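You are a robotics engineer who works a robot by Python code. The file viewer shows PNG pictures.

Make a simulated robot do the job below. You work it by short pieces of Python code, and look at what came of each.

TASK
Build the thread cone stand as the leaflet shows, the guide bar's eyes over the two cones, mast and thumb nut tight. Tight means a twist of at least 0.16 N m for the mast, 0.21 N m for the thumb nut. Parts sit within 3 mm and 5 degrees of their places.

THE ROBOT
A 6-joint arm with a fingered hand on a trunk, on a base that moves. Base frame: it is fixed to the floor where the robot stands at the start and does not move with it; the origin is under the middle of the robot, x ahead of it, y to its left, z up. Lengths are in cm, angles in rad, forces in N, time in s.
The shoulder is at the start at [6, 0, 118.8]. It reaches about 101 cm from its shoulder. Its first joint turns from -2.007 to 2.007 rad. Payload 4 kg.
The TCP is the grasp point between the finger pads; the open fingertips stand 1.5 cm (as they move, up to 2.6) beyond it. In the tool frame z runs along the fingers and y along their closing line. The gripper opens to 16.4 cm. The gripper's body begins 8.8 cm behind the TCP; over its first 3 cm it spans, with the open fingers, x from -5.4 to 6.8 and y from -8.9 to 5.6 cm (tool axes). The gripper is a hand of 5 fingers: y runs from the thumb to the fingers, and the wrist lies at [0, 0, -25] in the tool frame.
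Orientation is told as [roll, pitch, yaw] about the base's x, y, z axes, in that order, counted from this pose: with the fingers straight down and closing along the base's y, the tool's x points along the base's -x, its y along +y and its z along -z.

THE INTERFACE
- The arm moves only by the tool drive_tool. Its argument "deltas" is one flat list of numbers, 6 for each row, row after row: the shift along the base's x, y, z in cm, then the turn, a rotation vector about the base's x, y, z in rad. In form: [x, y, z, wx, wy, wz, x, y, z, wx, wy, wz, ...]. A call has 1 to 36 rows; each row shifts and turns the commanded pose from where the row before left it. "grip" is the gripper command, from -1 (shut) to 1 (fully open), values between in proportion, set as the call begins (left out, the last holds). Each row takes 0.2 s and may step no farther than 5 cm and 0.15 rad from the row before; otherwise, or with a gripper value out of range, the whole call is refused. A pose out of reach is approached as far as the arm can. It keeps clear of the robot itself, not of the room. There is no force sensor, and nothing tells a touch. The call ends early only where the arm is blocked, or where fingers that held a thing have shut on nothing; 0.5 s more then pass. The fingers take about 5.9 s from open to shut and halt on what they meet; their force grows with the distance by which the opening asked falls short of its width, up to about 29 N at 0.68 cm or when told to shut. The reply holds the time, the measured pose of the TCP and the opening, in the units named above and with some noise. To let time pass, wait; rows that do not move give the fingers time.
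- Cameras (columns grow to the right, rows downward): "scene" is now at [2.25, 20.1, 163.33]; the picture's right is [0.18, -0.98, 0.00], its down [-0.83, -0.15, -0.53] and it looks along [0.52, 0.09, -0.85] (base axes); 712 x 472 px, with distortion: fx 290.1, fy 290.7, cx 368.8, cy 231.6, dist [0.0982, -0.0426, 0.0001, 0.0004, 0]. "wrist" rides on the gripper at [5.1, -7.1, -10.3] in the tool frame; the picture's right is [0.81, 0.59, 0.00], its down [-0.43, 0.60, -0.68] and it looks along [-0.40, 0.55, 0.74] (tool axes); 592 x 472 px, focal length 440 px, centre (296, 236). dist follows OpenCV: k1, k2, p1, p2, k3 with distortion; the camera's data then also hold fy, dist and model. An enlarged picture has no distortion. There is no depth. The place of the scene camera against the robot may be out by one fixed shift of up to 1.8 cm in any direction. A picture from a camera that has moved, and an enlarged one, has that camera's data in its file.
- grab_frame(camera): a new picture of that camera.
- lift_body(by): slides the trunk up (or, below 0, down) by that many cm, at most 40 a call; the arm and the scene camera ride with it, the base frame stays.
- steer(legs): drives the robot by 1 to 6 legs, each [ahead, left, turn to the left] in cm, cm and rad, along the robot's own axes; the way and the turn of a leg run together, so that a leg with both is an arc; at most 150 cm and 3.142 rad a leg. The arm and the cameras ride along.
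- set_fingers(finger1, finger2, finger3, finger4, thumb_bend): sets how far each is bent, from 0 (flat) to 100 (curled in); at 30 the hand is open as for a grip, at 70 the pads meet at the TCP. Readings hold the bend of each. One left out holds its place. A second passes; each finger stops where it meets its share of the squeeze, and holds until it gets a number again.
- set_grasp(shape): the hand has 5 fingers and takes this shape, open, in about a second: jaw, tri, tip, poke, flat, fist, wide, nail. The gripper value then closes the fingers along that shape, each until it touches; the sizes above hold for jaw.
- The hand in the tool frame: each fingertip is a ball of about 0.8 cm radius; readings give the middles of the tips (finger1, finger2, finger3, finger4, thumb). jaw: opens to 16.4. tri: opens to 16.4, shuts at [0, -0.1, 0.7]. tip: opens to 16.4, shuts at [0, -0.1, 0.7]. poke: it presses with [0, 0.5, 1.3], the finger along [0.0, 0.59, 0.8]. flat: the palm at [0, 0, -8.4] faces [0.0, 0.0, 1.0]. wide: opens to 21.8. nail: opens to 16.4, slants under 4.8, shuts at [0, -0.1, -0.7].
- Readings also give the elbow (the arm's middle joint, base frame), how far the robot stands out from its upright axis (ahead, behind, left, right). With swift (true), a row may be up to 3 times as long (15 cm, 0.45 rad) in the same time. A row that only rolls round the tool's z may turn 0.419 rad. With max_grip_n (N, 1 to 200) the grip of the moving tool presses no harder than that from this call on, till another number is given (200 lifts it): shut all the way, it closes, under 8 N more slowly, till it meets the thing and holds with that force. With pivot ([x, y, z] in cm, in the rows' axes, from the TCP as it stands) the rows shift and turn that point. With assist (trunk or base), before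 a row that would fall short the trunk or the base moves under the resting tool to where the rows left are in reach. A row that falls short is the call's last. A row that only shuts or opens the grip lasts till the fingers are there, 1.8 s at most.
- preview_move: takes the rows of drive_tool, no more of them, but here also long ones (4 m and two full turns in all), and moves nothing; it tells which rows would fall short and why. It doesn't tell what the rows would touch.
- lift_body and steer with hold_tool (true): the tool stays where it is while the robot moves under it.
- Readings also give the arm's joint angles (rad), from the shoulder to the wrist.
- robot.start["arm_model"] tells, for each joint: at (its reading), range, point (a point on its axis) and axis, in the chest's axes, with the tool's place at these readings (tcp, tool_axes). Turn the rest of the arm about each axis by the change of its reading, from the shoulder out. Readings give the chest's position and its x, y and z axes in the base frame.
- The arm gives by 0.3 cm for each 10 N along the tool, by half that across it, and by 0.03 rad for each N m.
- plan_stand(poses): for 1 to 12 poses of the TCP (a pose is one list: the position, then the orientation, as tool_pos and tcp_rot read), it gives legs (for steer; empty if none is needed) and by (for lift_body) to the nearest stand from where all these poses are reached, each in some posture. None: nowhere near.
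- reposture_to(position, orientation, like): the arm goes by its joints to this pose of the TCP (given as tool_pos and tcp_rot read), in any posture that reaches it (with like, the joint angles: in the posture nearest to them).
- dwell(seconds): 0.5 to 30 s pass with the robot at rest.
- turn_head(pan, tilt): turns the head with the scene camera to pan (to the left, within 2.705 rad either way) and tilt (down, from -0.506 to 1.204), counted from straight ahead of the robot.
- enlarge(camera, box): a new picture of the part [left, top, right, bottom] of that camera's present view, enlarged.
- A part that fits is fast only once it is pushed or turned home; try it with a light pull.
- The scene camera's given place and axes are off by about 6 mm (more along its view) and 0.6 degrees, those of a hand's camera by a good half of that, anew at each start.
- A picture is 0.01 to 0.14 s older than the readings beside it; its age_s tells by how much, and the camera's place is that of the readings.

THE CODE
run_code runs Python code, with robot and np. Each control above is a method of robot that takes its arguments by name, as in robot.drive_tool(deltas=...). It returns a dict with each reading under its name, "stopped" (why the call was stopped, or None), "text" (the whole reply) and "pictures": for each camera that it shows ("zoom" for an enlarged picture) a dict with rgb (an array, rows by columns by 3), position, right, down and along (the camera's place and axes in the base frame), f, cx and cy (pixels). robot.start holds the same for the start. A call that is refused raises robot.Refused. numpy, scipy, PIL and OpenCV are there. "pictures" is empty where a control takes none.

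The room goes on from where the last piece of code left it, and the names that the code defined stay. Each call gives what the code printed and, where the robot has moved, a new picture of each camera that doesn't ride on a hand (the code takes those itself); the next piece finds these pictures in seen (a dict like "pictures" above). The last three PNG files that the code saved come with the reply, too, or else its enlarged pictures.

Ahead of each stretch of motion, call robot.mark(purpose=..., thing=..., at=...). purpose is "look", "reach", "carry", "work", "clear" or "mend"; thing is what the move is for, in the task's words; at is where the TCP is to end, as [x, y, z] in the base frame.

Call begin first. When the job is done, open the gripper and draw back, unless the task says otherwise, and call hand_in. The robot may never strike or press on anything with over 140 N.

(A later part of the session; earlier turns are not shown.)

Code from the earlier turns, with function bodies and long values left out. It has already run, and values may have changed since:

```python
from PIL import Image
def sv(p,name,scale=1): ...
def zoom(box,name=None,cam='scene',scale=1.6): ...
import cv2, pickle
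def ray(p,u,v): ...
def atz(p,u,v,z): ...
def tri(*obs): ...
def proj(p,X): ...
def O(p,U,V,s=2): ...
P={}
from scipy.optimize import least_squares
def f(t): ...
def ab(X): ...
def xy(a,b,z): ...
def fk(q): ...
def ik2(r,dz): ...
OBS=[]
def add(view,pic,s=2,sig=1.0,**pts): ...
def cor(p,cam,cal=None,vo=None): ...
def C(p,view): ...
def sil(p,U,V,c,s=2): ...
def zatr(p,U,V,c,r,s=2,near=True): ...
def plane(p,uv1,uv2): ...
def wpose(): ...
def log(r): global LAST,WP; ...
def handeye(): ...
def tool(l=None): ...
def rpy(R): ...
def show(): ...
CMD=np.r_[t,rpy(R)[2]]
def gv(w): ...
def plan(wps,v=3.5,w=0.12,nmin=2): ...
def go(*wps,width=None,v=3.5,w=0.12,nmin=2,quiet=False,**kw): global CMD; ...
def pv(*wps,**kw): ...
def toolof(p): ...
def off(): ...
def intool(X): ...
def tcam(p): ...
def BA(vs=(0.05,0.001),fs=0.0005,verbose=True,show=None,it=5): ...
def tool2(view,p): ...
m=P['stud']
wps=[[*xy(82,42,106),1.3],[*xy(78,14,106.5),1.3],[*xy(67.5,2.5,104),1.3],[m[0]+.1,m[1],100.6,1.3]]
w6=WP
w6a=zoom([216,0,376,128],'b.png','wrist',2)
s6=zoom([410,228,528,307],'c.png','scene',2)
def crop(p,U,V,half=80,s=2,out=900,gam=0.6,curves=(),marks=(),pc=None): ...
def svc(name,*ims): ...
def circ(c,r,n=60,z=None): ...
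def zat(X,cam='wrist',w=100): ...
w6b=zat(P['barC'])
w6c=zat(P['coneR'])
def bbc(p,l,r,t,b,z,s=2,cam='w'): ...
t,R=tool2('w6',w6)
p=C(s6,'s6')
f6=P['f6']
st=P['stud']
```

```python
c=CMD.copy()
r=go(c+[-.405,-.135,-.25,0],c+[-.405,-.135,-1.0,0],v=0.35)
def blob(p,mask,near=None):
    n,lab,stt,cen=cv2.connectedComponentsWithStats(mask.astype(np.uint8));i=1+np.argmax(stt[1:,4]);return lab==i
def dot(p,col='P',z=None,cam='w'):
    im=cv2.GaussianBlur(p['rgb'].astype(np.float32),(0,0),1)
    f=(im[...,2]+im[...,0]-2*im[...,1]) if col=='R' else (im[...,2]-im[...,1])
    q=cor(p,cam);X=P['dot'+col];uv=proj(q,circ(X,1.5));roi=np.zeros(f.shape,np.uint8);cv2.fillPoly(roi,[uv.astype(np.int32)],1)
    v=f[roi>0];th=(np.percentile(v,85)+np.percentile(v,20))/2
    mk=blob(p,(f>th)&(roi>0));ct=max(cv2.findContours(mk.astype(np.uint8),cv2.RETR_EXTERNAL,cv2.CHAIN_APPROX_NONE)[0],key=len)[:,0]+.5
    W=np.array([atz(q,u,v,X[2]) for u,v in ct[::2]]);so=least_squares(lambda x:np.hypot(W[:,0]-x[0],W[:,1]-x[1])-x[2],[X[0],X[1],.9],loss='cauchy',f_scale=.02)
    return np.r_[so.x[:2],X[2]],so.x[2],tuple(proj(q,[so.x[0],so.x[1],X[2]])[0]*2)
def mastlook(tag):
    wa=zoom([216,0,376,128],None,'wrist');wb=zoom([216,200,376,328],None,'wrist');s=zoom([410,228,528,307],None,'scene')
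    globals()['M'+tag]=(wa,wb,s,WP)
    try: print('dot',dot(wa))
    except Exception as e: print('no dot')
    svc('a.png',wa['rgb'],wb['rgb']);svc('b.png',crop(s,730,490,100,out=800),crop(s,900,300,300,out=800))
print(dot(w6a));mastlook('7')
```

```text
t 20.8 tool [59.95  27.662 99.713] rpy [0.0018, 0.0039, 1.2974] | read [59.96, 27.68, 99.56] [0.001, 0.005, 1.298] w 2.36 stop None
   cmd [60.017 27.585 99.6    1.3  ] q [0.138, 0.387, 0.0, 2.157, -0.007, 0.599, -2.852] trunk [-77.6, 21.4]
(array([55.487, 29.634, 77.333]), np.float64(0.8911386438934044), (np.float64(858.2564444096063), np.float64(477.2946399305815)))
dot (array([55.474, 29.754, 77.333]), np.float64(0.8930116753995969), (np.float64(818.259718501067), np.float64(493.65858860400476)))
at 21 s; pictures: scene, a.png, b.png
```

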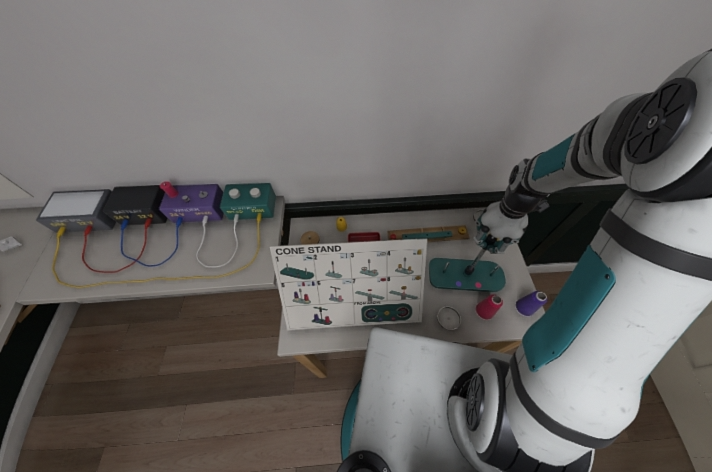

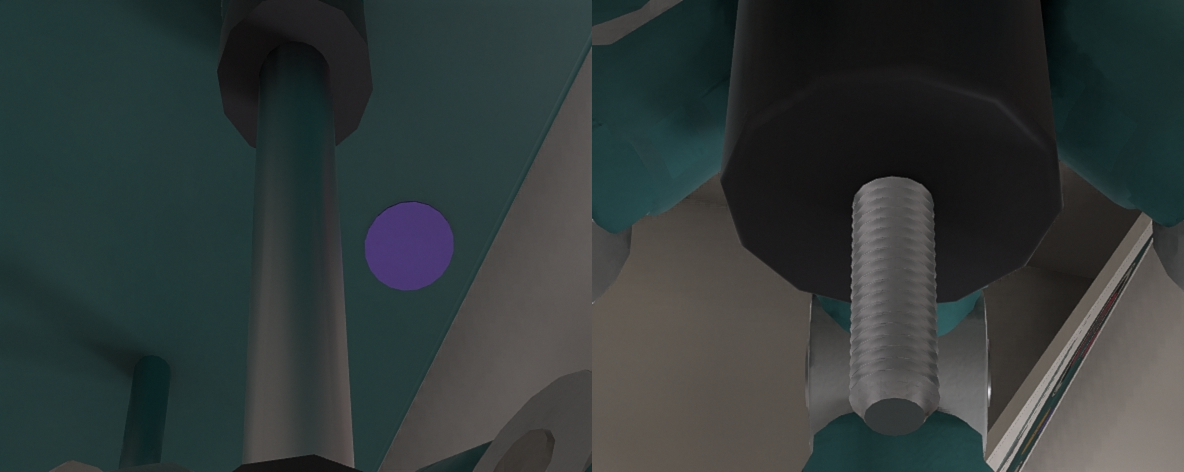

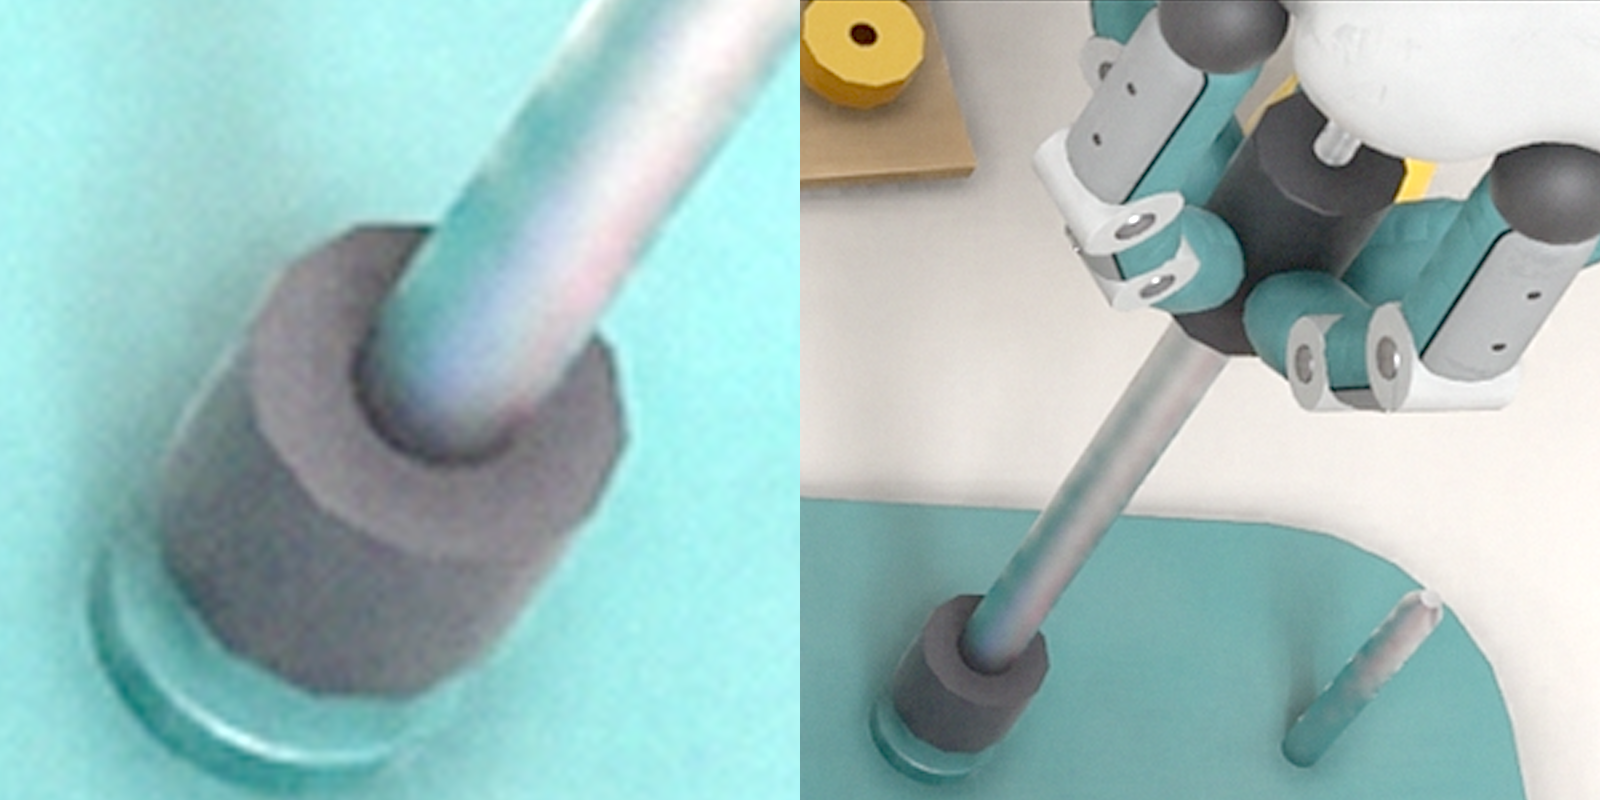

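```python
def shift(a,b,box):
    l,t,r,bo=box;ga=cv2.cvtColor(a['rgb'],cv2.COLOR_RGB2GRAY).astype(np.float32);gb=cv2.cvtColor(b['rgb'],cv2.COLOR_RGB2GRAY).astype(np.float32)
    def gm(g):
        g=cv2.GaussianBlur(g,(0,0),1.2);return np.sqrt(np.hypot(cv2.Sobel(g,-1,1,0),cv2.Sobel(g,-1,0,1)))
    m=cv2.matchTemplate(gm(gb),gm(ga)[t:bo,l:r],cv2.TM_CCOEFF_NORMED);_,mx,_,(x,y)=cv2.minMaxLoc(m)
    def sub(a,b,c): return .5*(a-c)/(a-2*b+c)
    try: return np.array([x+sub(*m[y,x-1:x+2])-l,y+sub(*m[y-1:y+2,x])-t,mx])
    except Exception: return np.array([x-l,y-t,mx])
print('foot in hand',shift(w6a,M7[0],(205,15,385,155)),'scene dots',shift(s6,M7[2],(270,310,440,365)))
add('w7',M7[0],sig=1.5,dotP=dot(M7[0])[2],f7=(590,161))
add('s7',M7[2],dotP=dot(M7[2],'P',cam='s')[2],dotR=dot(M7[2],'R',cam='s')[2],f7=(739.1,487.8))
BA(show=['f6','f7','stud']);print(P['stud']-P['f7'])
r=go(CMD+[0,0,-.3,0],v=0.2);mastlook('8')
print('foot in hand',shift(M7[0],M8[0],(205,15,385,155)),'top in hand',shift(M7[1],M8[1],(240,160,360,450)),'foot in scene',shift(M7[2],M8[2],(345,218,400,262)))
```

```text
foot in hand [ 0.016 -0.431  0.879] scene dots [-0.031  0.014  0.963]
cost 64.1 dof 120 [('s0 pinL', np.float64(-2.5))]
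s [ 0.868 -0.73  -0.684] [-6.922 -4.536 -2.048] sd [0.118 0.163 0.103] [1.78  1.212 1.236]
w [-0.038  0.151 -0.039] [-2.83  -3.591 -0.308] sd [0.031 0.029 0.077] [1.1   1.408 1.268]
f6 [60.589 27.754 82.361] ab [66.614  1.99 ] sd [0.045 0.048 0.087]
f7 [60.089 27.619 81.478] ab [66.101  2.06 ] sd [0.046 0.049 0.093]
stud [60.194 27.623 79.273] ab [66.199  2.023] sd [0.049 0.05  0.085]
w3 [ 0.033 -0.014 -0.017] [-0.174 -0.285 -0.094]
w6 [ 0.052  0.004 -0.001] [ 0.887 -0.679  0.321]
s6 [-0.02   0.01  -0.006] [0.271 0.082 0.065]
w7 [ 0.039 -0.046 -0.024] [-0.695 -0.602  0.059]
s7 [-0.002  0.005 -0.003] [0.225 0.133 0.037]
[ 0.105  0.004 -2.205]
t 21.5 tool [60.152 27.679 99.26 ] rpy [0.0013, 0.0038, 1.2979] | read [60.08, 27.63, 99.3] [0.001, 0.005, 1.298] w 2.36 stop None
   cmd [60.017 27.585 99.3    1.3  ] q [0.138, 0.396, 0.0, 2.155, -0.007, 0.592, -2.852] trunk [-77.6, 21.4]
dot (array([55.758, 29.664, 77.379]), np.float64(0.888200135032324), (np.float64(820.4287783688424), np.float64(502.5364067946141)))
foot in hand [-0.329 -0.721  0.922] top in hand [0.17  0.219 0.978] foot in scene [-1.677  2.141  0.943]
at 22 s; pictures: scene, a.png, b.png
```

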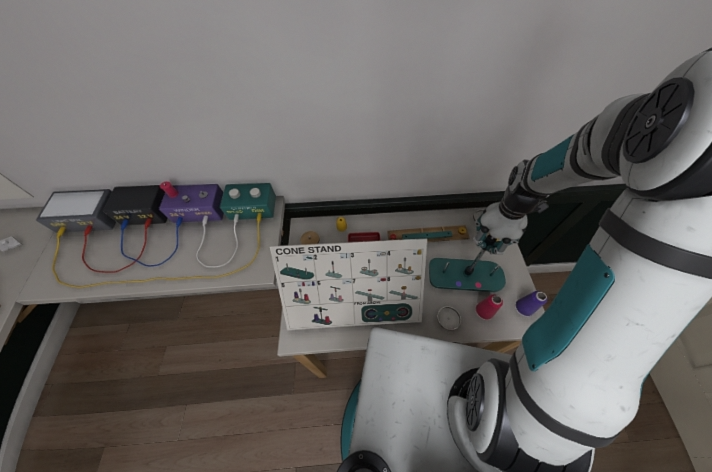

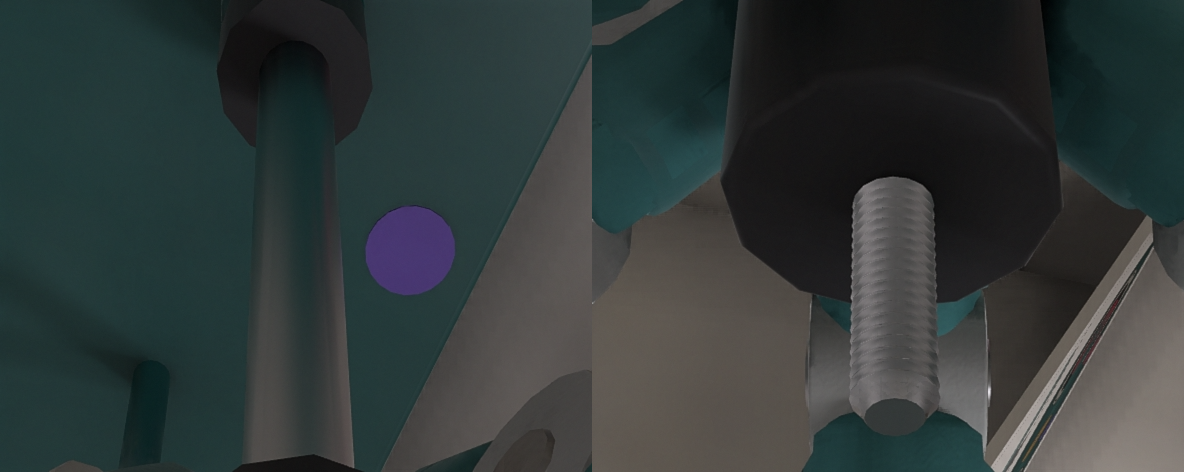

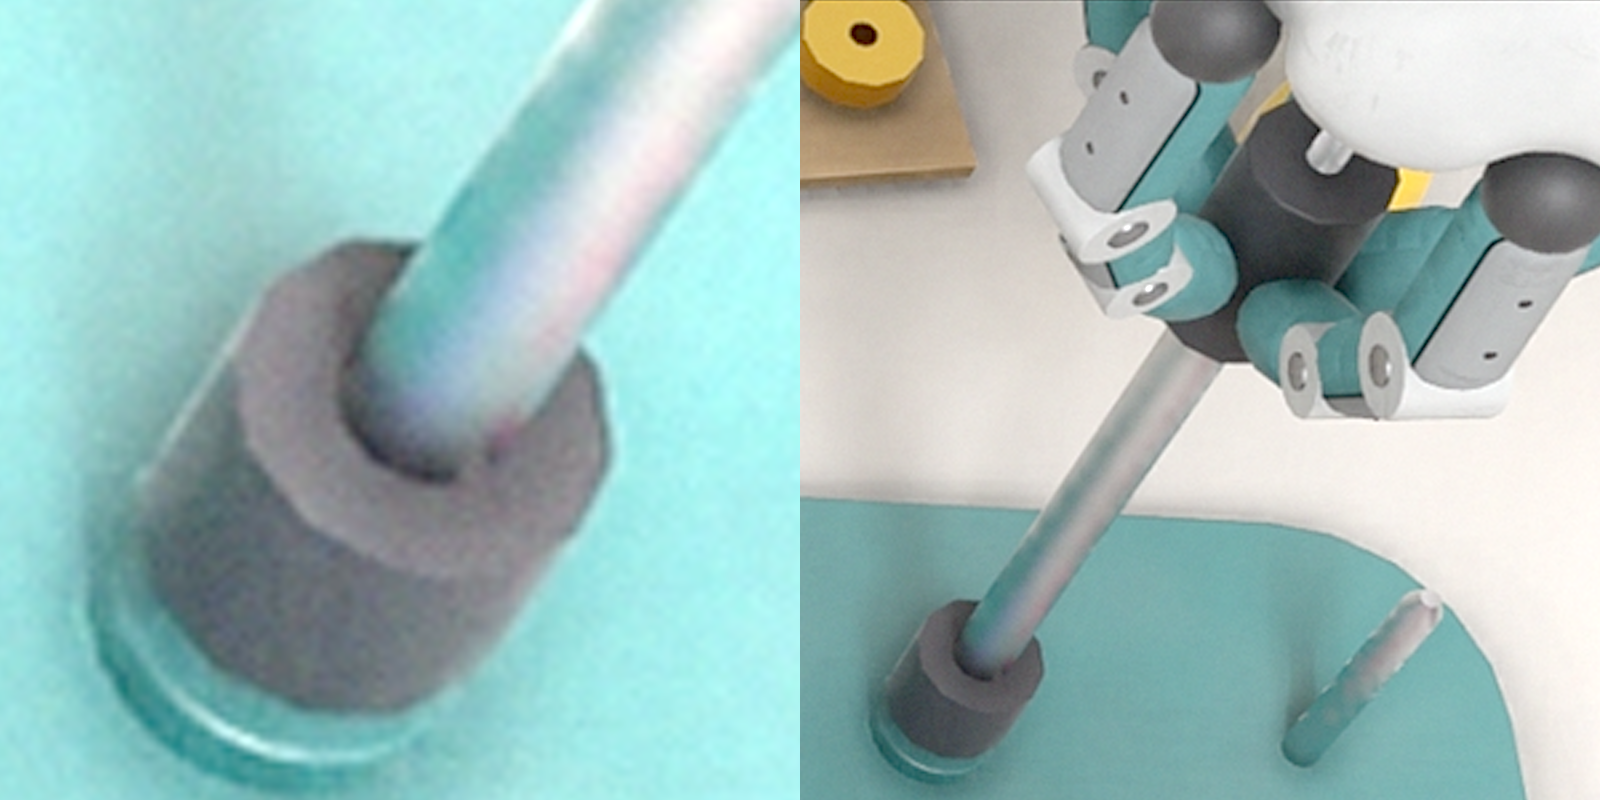

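```python
ppc=np.diff(proj(C(M7[2],'s7'),[P['f7'],P['f7']-[0,0,1]]),axis=0)[0];print(ppc)
r=go(CMD+[0.06,0,-.5,0],v=0.25);mastlook('9')
print('foot in hand',shift(M7[0],M9[0],(205,15,385,155)),'top in hand',shift(M7[1],M9[1],(240,160,360,450)),'foot in scene',shift(M7[2],M9[2],(345,218,400,262)));print(r['fingertips'])
```

```text
[-5.254  7.571]
t 22.7 tool [60.054 27.661 98.997] rpy [0.0002, 0.0048, 1.2988] | read [60.04, 27.63, 99.04] [-0.001, 0.004, 1.298] w 2.35 stop None
   cmd [60.077 27.585 98.8    1.3  ] q [0.141, 0.405, 0.0, 2.155, -0.005, 0.583, -2.855] trunk [-77.6, 21.4]
dot (array([55.556, 29.677, 77.379]), np.float64(0.8905835180978523), (np.float64(826.6572273695178), np.float64(525.5548497274369)))
foot in hand [0.709 0.64  0.905] top in hand [-2.588  0.646  0.944] foot in scene [-2.106  4.291  0.931]
[[1.74, -0.66, 0.58], [0.95, 1.33, 0.5], [-1.03, 1.27, 0.63], [-1.71, -0.61, 0.64], [0.04, -1.89, 0.46]]
at 23 s; pictures: scene, a.png, b.png
```

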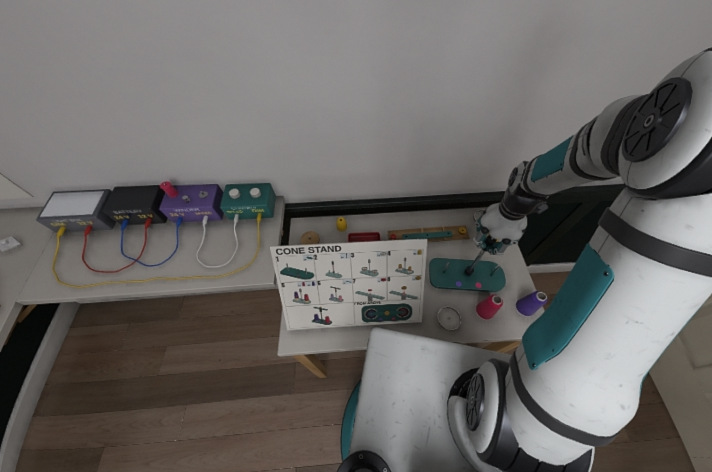

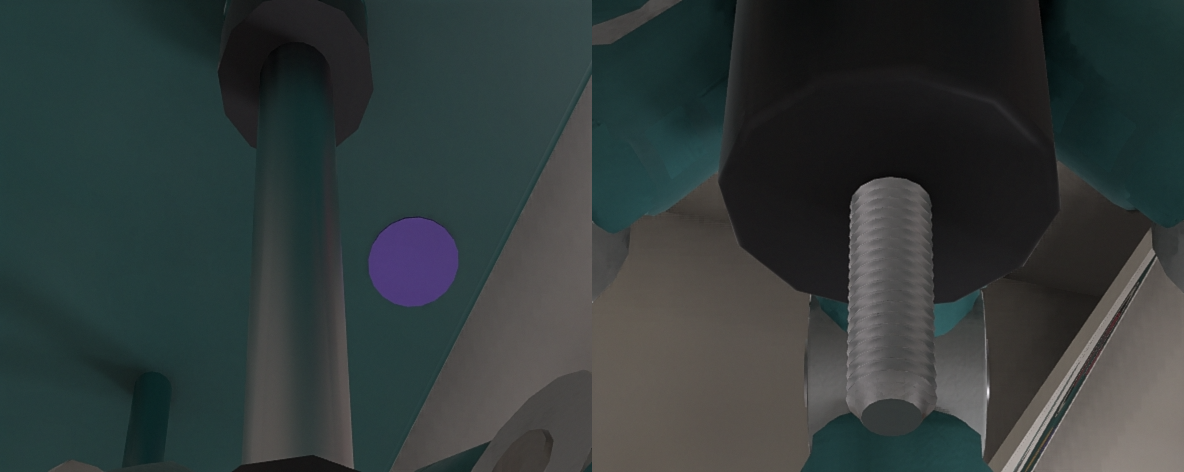

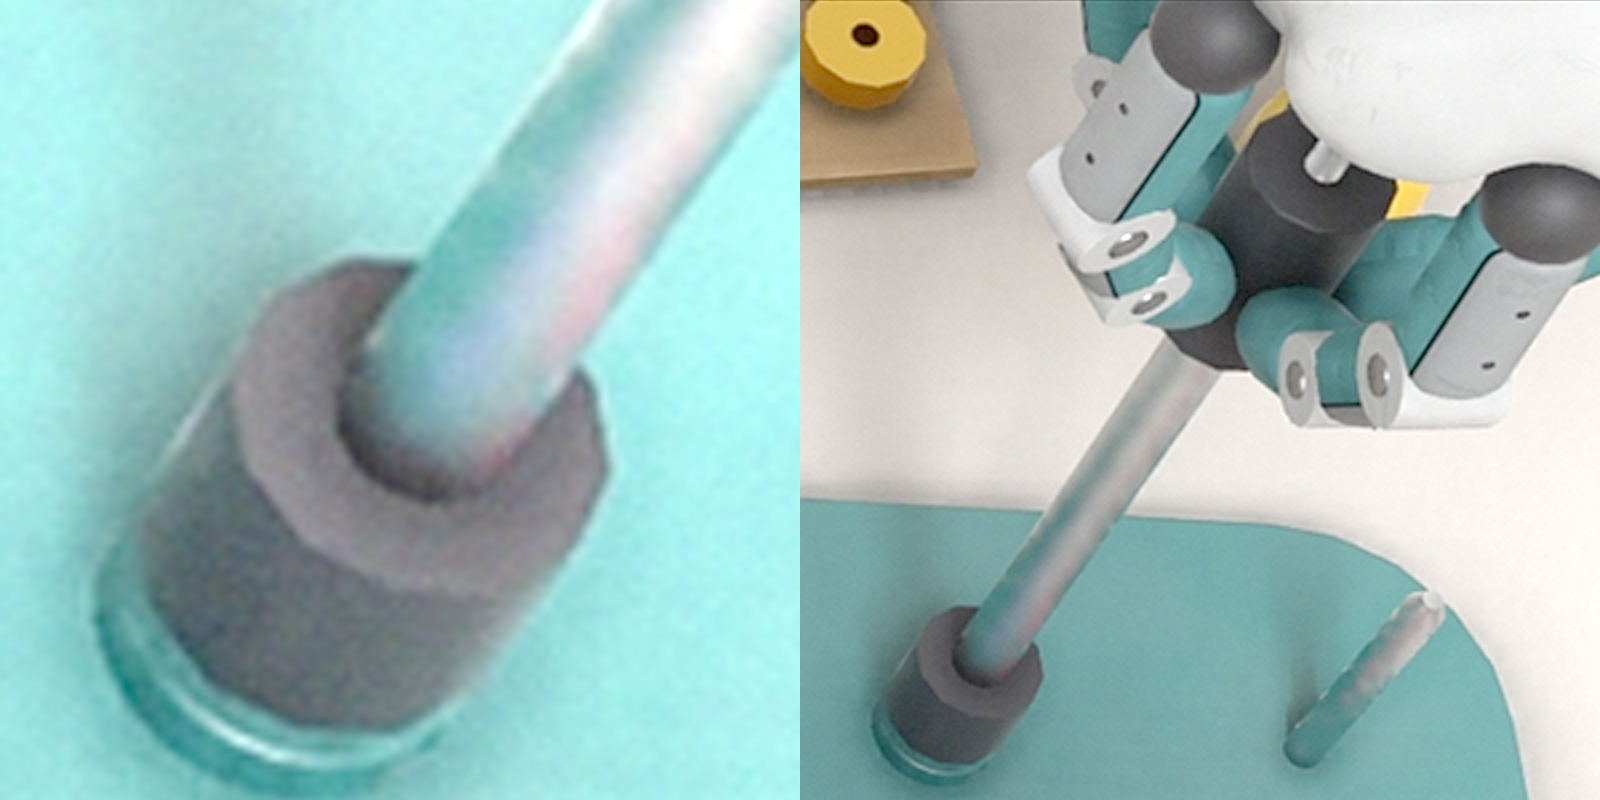

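```python
def turn(ang,dz=0,step=0.4,quiet=False,**kw):
    global CMD
    if dz!=0: step=min(step,0.145)
    n=int(np.ceil(abs(ang)/step+(1 if abs(ang)>step else 0)))
    sp=np.ones(n)
    if n>2: sp[0]=sp[-1]=.5
    sp/=sp.sum()
    rows=np.zeros((n,6));rows[:,5]=sp*ang;rows[:,2]=sp*dz
    r=robot.drive_tool(deltas=np.round(rows,6).ravel().tolist(),**kw)
    if r['stopped']: print(r['text'])
    CMD=CMD+[0,0,dz,ang];log(r)
    if not quiet: show()
    print('   yaw lag mrad',round(((r['tcp_rot'][2]-CMD[3]+np.pi)%(2*np.pi)-np.pi)*1e3,1),'z lag',round((r['tool_pos'][2]+tool()[0][2])/2-CMD[2],3))
    return r
def sink(ref,s):
    d=shift(ref,s,(270,310,440,365));f=shift(ref,s,(345,218,400,262));print('dots',d,'foot',f,'sink',(f[:2]-d[:2])@ppc/(ppc@ppc))
sink(M7[2],M9[2])
robot.mark(purpose='work',thing='mast',at=[60.1,27.6,98.6])
r=turn(-2.9);mastlook('10');sink(M7[2],M10[2]);print(r['fingertips']);sv(WP,'c.png',2)
```

```text
dots [0.633 0.419 0.929] foot [-2.106  4.291  0.931] sink 0.5145963666033121
t 24.9 tool [60.246 27.561 98.985] rpy [0.0056, -0.001, -1.598] | read [60.15, 27.7, 98.83] [0.006, -0.001, -1.599] w 2.36 stop None
   cmd [60.077 27.585 98.8   -1.6  ] q [0.141, 0.405, 0.0, 2.155, -0.002, 0.574, 0.038] trunk [-77.6, 21.4]
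   yaw lag mrad 1.0 z lag 0.108
no dot
dots [-0.342  0.283  0.941] foot [-3.672  4.66   0.906] sink 0.5962213358972162
[[1.68, -0.52, 0.54], [0.95, 1.33, 0.5], [-1.03, 1.27, 0.63], [-1.75, -0.51, 0.6], [-0.02, -1.79, 0.49]]
at 25 s; pictures: scene, a.png, b.png, c.png
```

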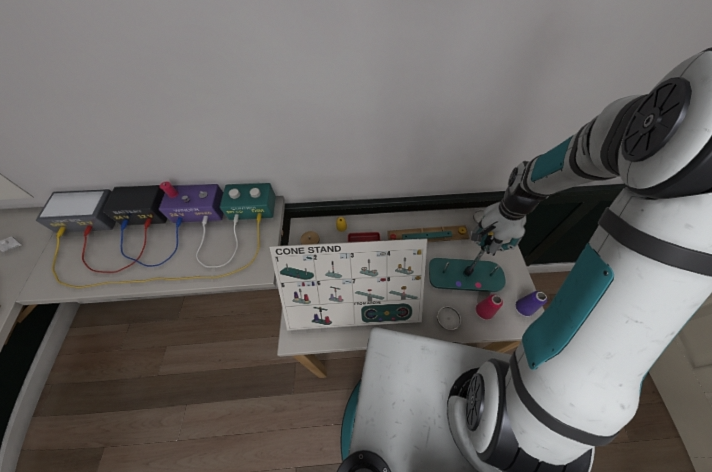

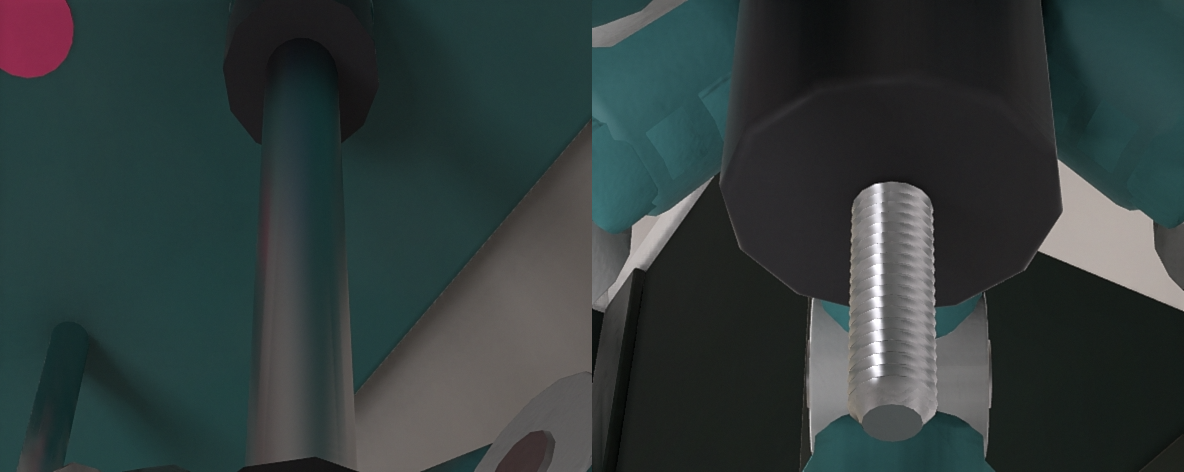

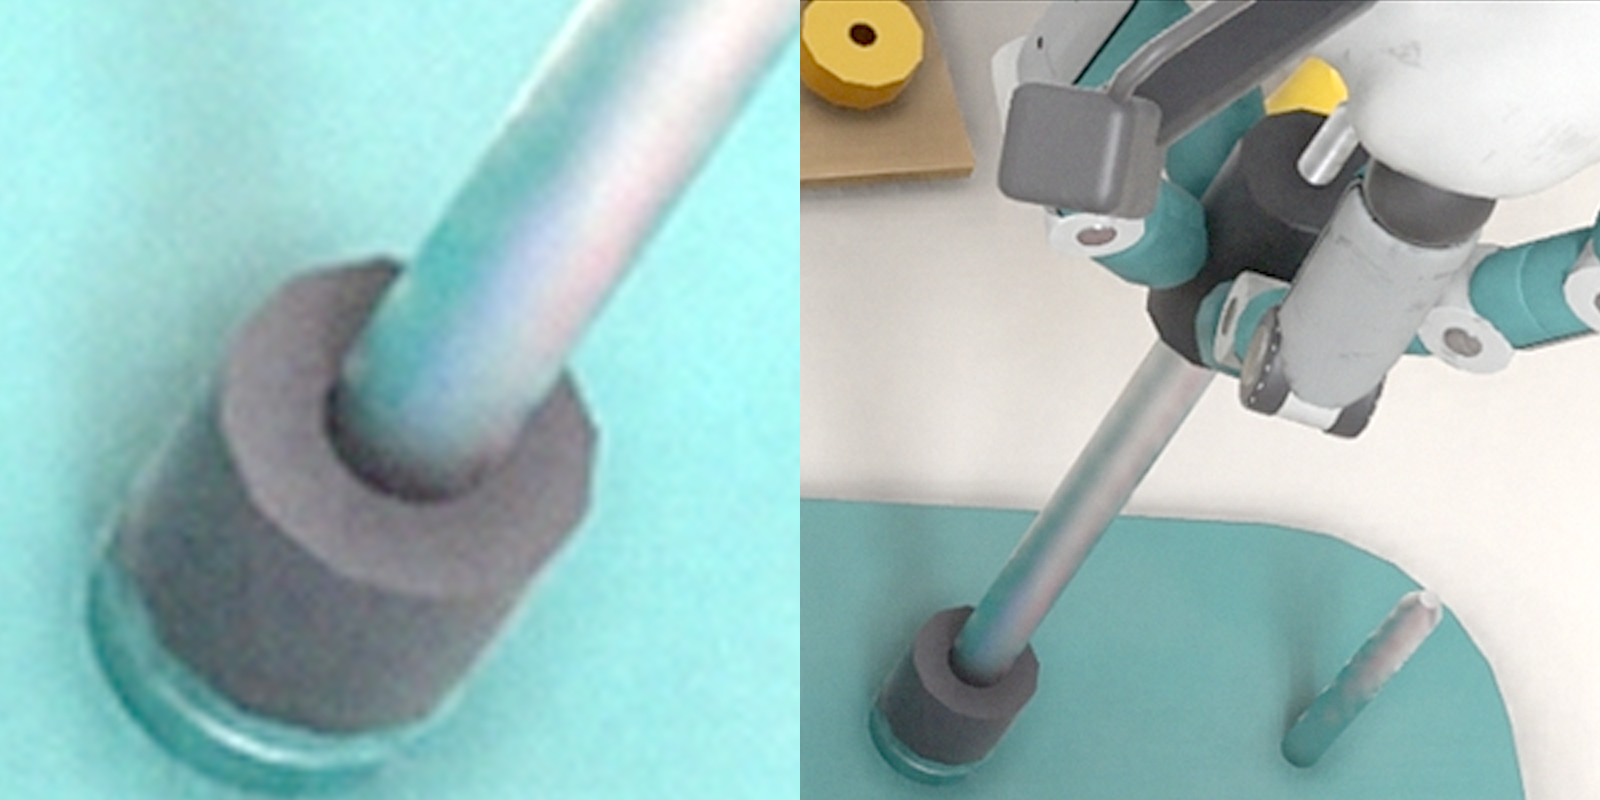

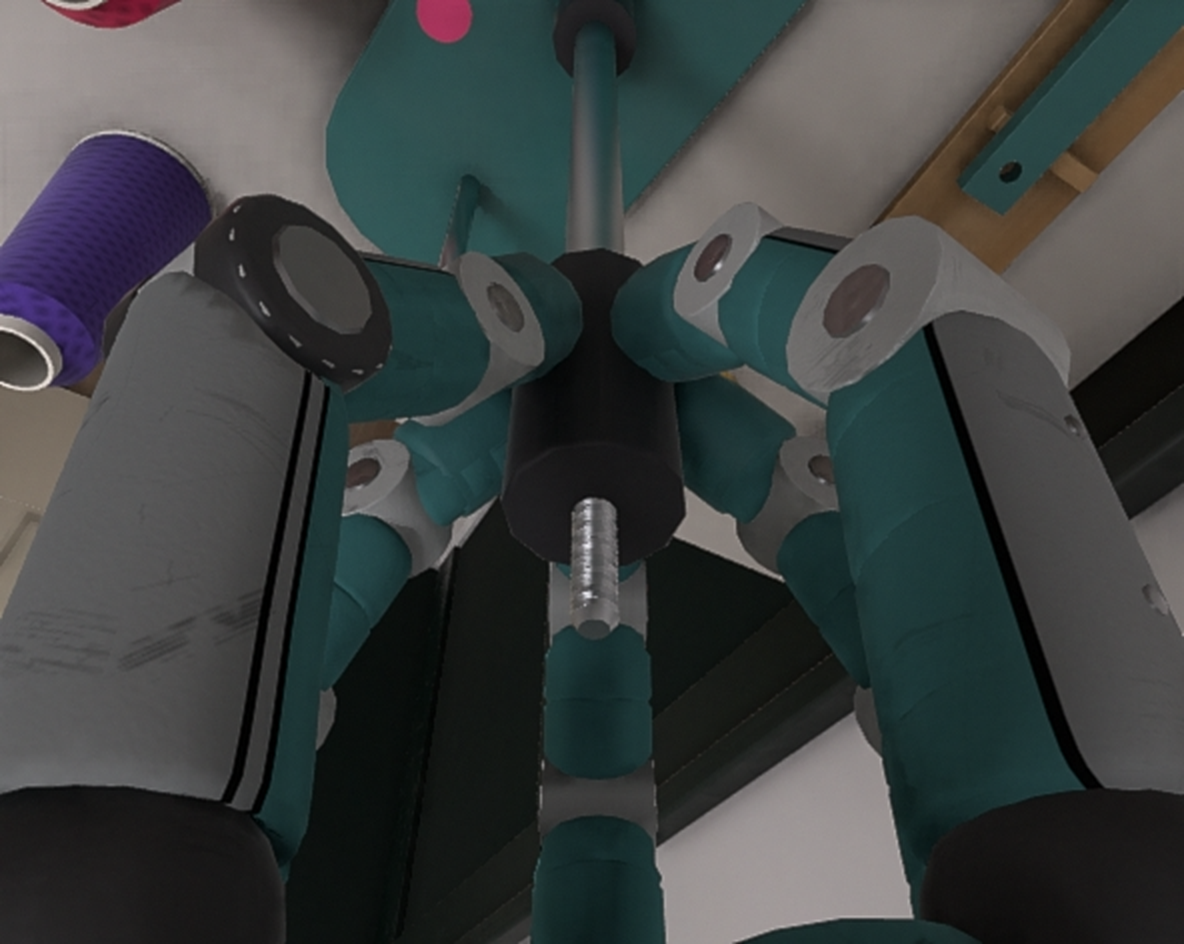

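```python
def hole(p,X,r,cam='w',dark=True,show=False):
    # fit a circle of the plane z=X[2] to the strongest radial edge
    q=cor(p,cam);im=cv2.GaussianBlur(p['rgb'].astype(np.float32),(0,0),0.8);c=np.array(X,float);rr=r
    a=np.linspace(0,2*np.pi,72,endpoint=False)
    def samp(c,rs):
        W=np.stack([c[0]+rs[None]*np.cos(a)[:,None],c[1]+rs[None]*np.sin(a)[:,None],np.full((72,len(rs)),c[2])],-1)
        uv=proj(q,W.reshape(-1,3)).reshape(72,len(rs),2).astype(np.float32)-.5
        ok=(uv[...,0].min(1)>1)&(uv[...,1].min(1)>1)&(uv[...,0].max(1)<im.shape[1]-2)&(uv[...,1].max(1)<im.shape[0]-2)
        return cv2.remap(im,uv[...,0],uv[...,1],cv2.INTER_LINEAR,borderMode=cv2.BORDER_REPLICATE),ok
    best=(-1,None)
    for dx in np.arange(-.36,.361,.04):
        for dy in np.arange(-.36,.361,.04):
            S,ok=samp(c+[dx,dy,0],np.array([r-.05,r+.05]));sc=np.sqrt(np.linalg.norm(S[:,1]-S[:,0],axis=1)).sum()
            if sc>best[0]:best=(sc,c+[dx,dy,0])
    c=best[1]
    for wd in(.09,.06):
        rs=np.linspace(rr-wd,rr+wd,41);S,ok=samp(c,rs);g=np.linalg.norm(np.gradient(S,axis=1),axis=2)**3
        e=(g*rs).sum(1)/(g.sum(1)+1e-9);W=np.c_[c[0]+e*np.cos(a),c[1]+e*np.sin(a)][ok]
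        so=least_squares(lambda x:np.hypot(W[:,0]-x[0],W[:,1]-x[1])-x[2],[c[0],c[1],rr],loss='cauchy',f_scale=.012);c=np.r_[so.x[:2],c[2]];rr=so.x[2]
    uv=proj(q,c)[0]*2;print('   fit',c,'d',c-X,'r',round(rr,3),'mad',round(np.median(np.abs(so.fun)),4),'n',ok.sum())
    global HIM,HC
    h=np.abs(proj(q,circ(c,rr))*2-uv).max()*1.6;HIM=crop(p,uv[0],uv[1],h,out=400,pc=q,curves=[circ(c,rr,36)],marks=[c],gam=.8);HC=c
    return tuple(uv)
RAD=dict(dotR=.9,dotP=.9,barC=.36,barR=.41,barL=.41,nut=.33,washer=.325,ad1=.445,ad2=.445,dish1=.46,dish2=.46,coneR=1.12,coneP=1.12,pinL=.21,pinR=.21,mtop2=.2)
def auto(view,*names,sig=None,save='c.png'):
    cam='wrist' if view[0]=='w' else 'scene';ims=[]
    for n in names:
        z=zat(P[n],cam);uv=hole(z,P[n],RAD[n],view[0]);add(view,z,sig=sig or (2 if view[0]=='w' else 1),**{n:uv});ims.append(HIM)
    if save: svc(save,*ims)
    return ims
i1=auto('w10','dotR','barR')
def turn(ang,dz=0,step=0.4,quiet=False,**kw):
    global CMD
    n=int(np.ceil(abs(ang)/step+(1 if abs(ang)>step else 0)))
    sp=np.ones(n)
    if n>2: sp[0]=sp[-1]=.5
    sp/=sp.sum()
    rows=np.zeros((n,6));rows[:,5]=sp*ang;rows[:,2]=sp*dz
    r=robot.drive_tool(deltas=np.round(rows,6).ravel().tolist(),**kw)
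    if r['stopped']: print(r['text'])
    CMD=CMD+[0,0,dz,ang];log(r)
    if not quiet: show()
    print('   yaw lag mrad',round(((r['tcp_rot'][2]-CMD[3]+np.pi)%(2*np.pi)-np.pi)*1e3,1),'z lag',round((r['tool_pos'][2]+tool()[0][2])/2-CMD[2],3))
    return r
try: r=turn(-2.9,dz=-.09)
except robot.Refused as e: print(e);r=turn(-2.9)
mastlook('11');sink(M7[2],M11[2]);sv(WP,'a.png',2)
i2=auto('w11','dotP');svc('c.png',*i1,*i2)
```

```text
fit [57.3  23.47 77.38] d [0.04 0.   0.  ] r 0.9 mad 0.0024 n 46
   fit [73.881 36.426 78.085] d [ 0.282 -0.269  0.   ] r 0.403 mad 0.0022 n 72
t 27.2 tool [60.079 27.601 98.898] rpy [0.0002, 0.0026, 1.7774] | read [60.01, 27.63, 98.87] [0.001, 0.005, 1.778] w 2.36 stop None
   cmd [60.077 27.585 98.71  -4.5  ] q [0.141, 0.407, 0.0, 2.155, -0.003, 0.576, 2.948] trunk [-77.6, 21.4]
   yaw lag mrad -5.2 z lag 0.174
dot (array([55.471, 29.82 , 77.379]), np.float64(1.118811650246371), (np.float64(589.262856585148), np.float64(599.0664356115417)))
dots [ 0.121 -0.172  0.954] foot [-3.502  4.781  0.906] sink 0.6656706366822706
   fit [55.274 29.769 77.379] d [-0.282  0.134  0.   ] r 0.916 mad 0.0131 n 72
at 27 s; pictures: scene, b.png, a.png, c.png
```

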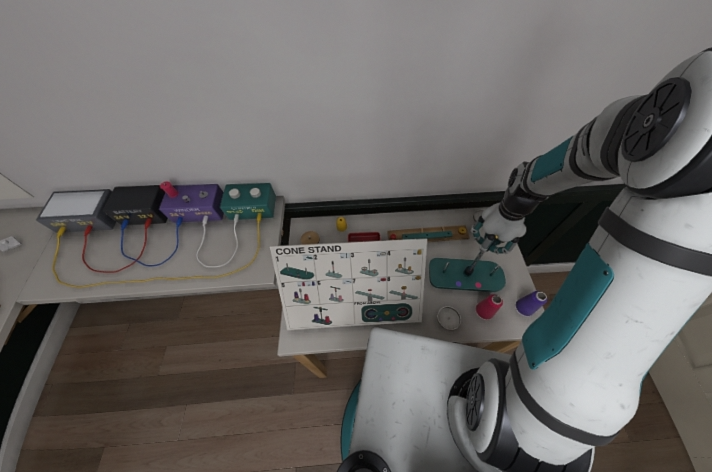

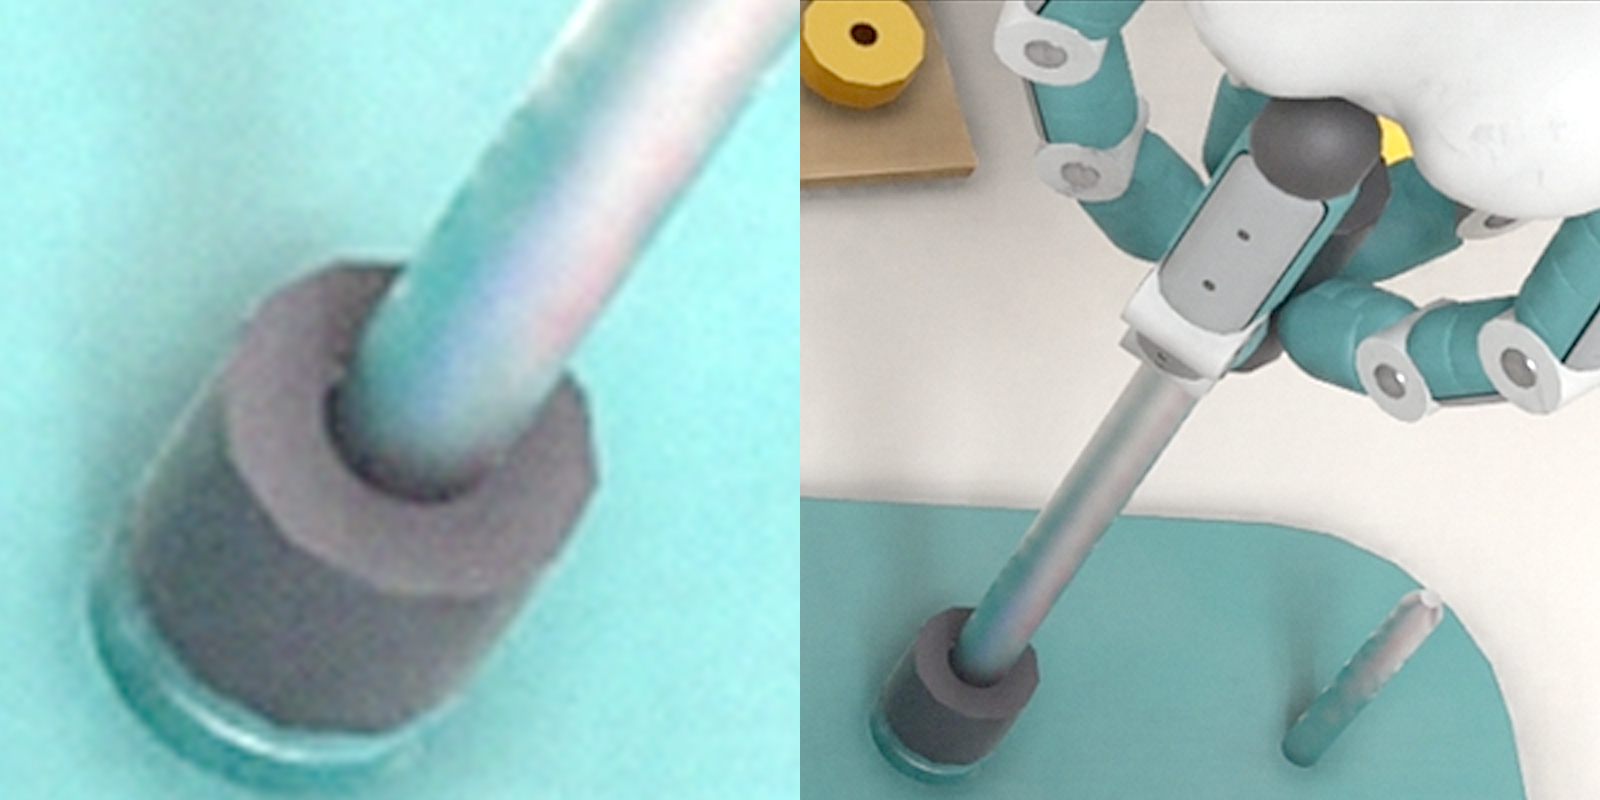

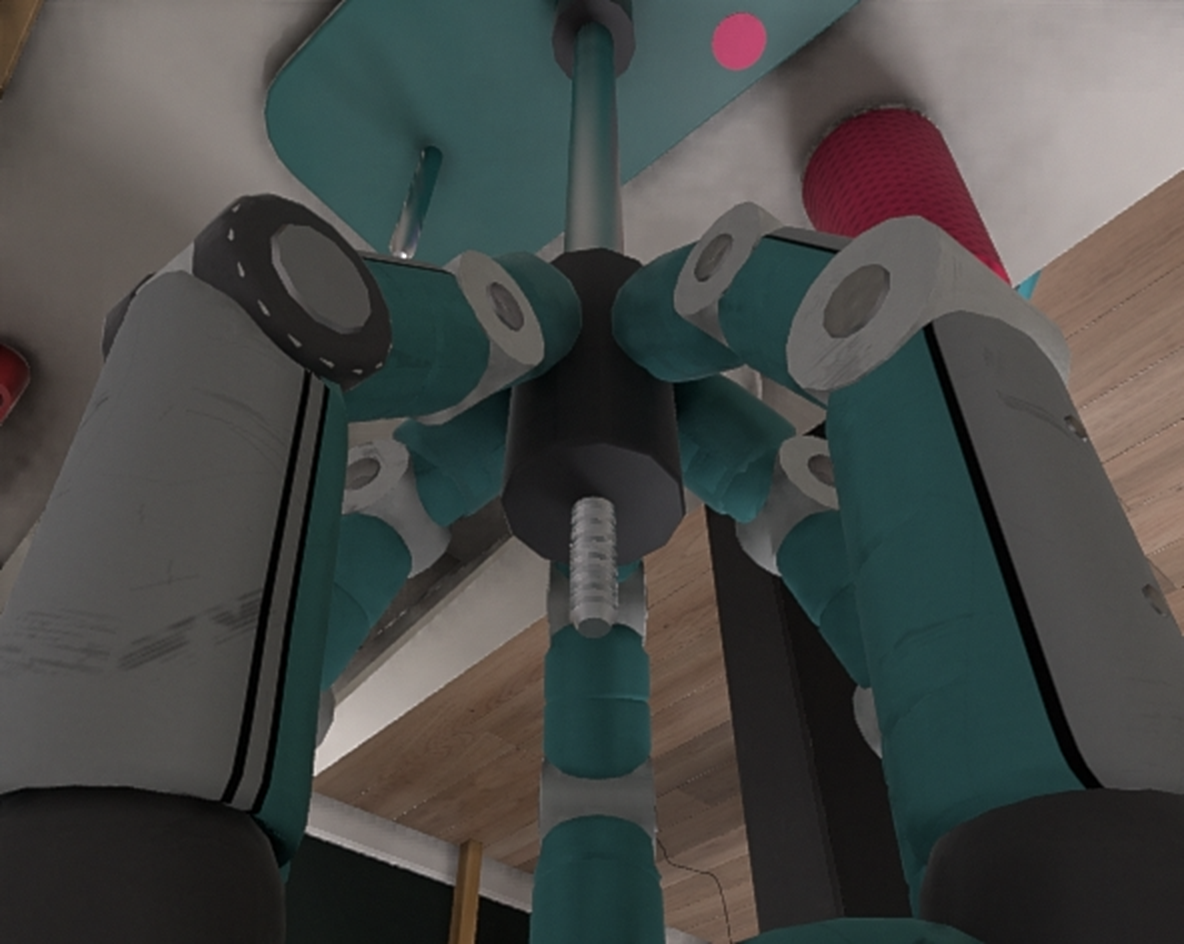

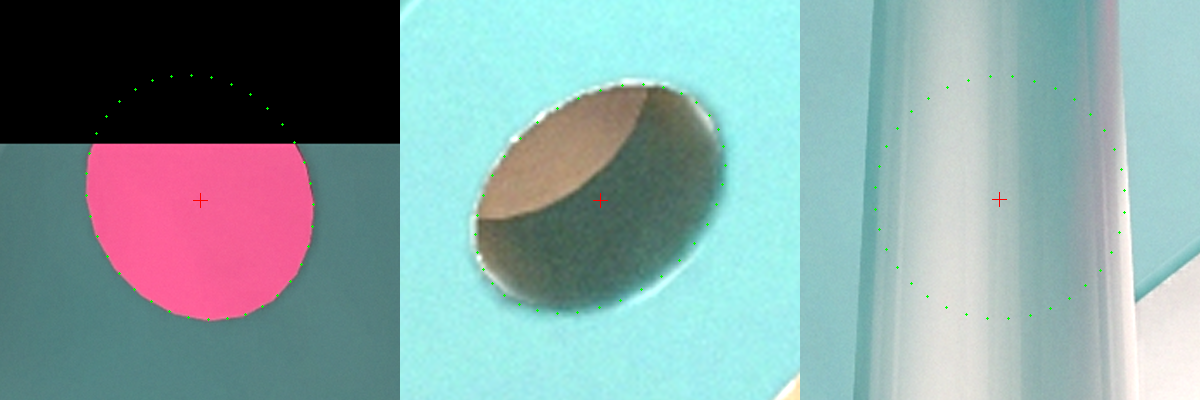

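```python
OBS[:]=[o for o in OBS if o['view']!='w11']
auto('w11','dotR',save=None)
def rewind(ang,width=3.5,d=(0,0,0)):
    global CMD
    n=int(np.ceil(abs(ang)/.41+1));sp=np.ones(n);sp[0]=sp[-1]=.5;sp/=sp.sum()
    rows=np.zeros((n+1,6));rows[1:,5]=sp*ang;rows[1:,:3]=sp[:,None]*np.array(d)
    r=robot.drive_tool(deltas=np.round(rows,6).ravel().tolist(),grip=gv(width))
    if r['stopped']: print(r['text'])
    CMD=CMD+[*d,ang];log(r);show();return r
def shut(**kw):
    r=robot.drive_tool(deltas=[0]*6,grip=-1,**kw);log(r);show();print('   tips',r['fingertips'],np.mean(r['fingertips'],0));return r
BA(show=['stud','pinL','pinR','barR','dotR','f7'])
r=rewind(5.85)
mastlook('12');sink(M7[2],M12[2]);sv(WP,'c.png',2)
```

```text
fit [57.244 23.497 77.38 ] d [-0.016  0.027  0.   ] r 0.899 mad 0.0025 n 72
cost 139.4 dof 126 [('s0 pinL', np.float64(-2.6)), ('w10 barR', np.float64(-7.6))]
s [ 0.803 -0.441 -0.667] [-3.379 -3.356 -1.225] sd [0.116 0.148 0.097] [1.542 1.178 1.183]
w [-0.028  0.141 -0.139] [-3.537 -3.735 -2.499] sd [0.03  0.028 0.057] [1.056 1.237 1.112]
barR [73.656 36.613 78.209] ab [82.098  5.067] sd [0.042 0.036 0.077]
dotR [57.29  23.476 77.405] ab [61.91  -0.667] sd [0.03  0.029 0.066]
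f7 [60.137 27.605 81.483] ab [66.139  2.029] sd [0.033 0.034 0.081]
pinL [58.138 35.101 84.83 ] ab [67.214  9.712] sd [0.032 0.031 0.065]
pinR [62.304 20.079 84.829] ab [65.206 -5.748] sd [0.032 0.033 0.065]
stud [60.235 27.593 79.329] ab [66.225  1.979] sd [0.035 0.034 0.072]
s6 [-0.013  0.008 -0.005] [ 0.303 -0.067 -0.161]
w7 [ 0.044 -0.045 -0.026] [-0.673 -0.686  0.006]
s7 [-0.     0.006 -0.004] [0.281 0.106 0.085]
w10 [0.003 0.04  0.027] [-0.404  0.668  4.481]
w11 [-0.004 -0.012  0.002] [-0.153  0.056  0.05 ]
t 31.8 tool [60.047 27.608 98.838] rpy [-0.0005, 0.0017, 1.356] | read [60.01, 27.63, 98.84] [-0.001, 0.002, 1.356] w 3.54 stop None
   cmd [60.077 27.585 98.71   1.35 ] q [0.14, 0.408, 0.0, 2.154, -0.005, 0.579, -2.911] trunk [-77.6, 21.4]
dot (array([55.626, 29.705, 77.406]), np.float64(0.8938557422875345), (np.float64(798.1798159812126), np.float64(546.1852625098047)))
dots [ 0.062 -0.087  0.958] foot [-3.61   4.775  0.913] sink 0.6605997515172579
at 32 s; pictures: scene, a.png, b.png, c.png
```

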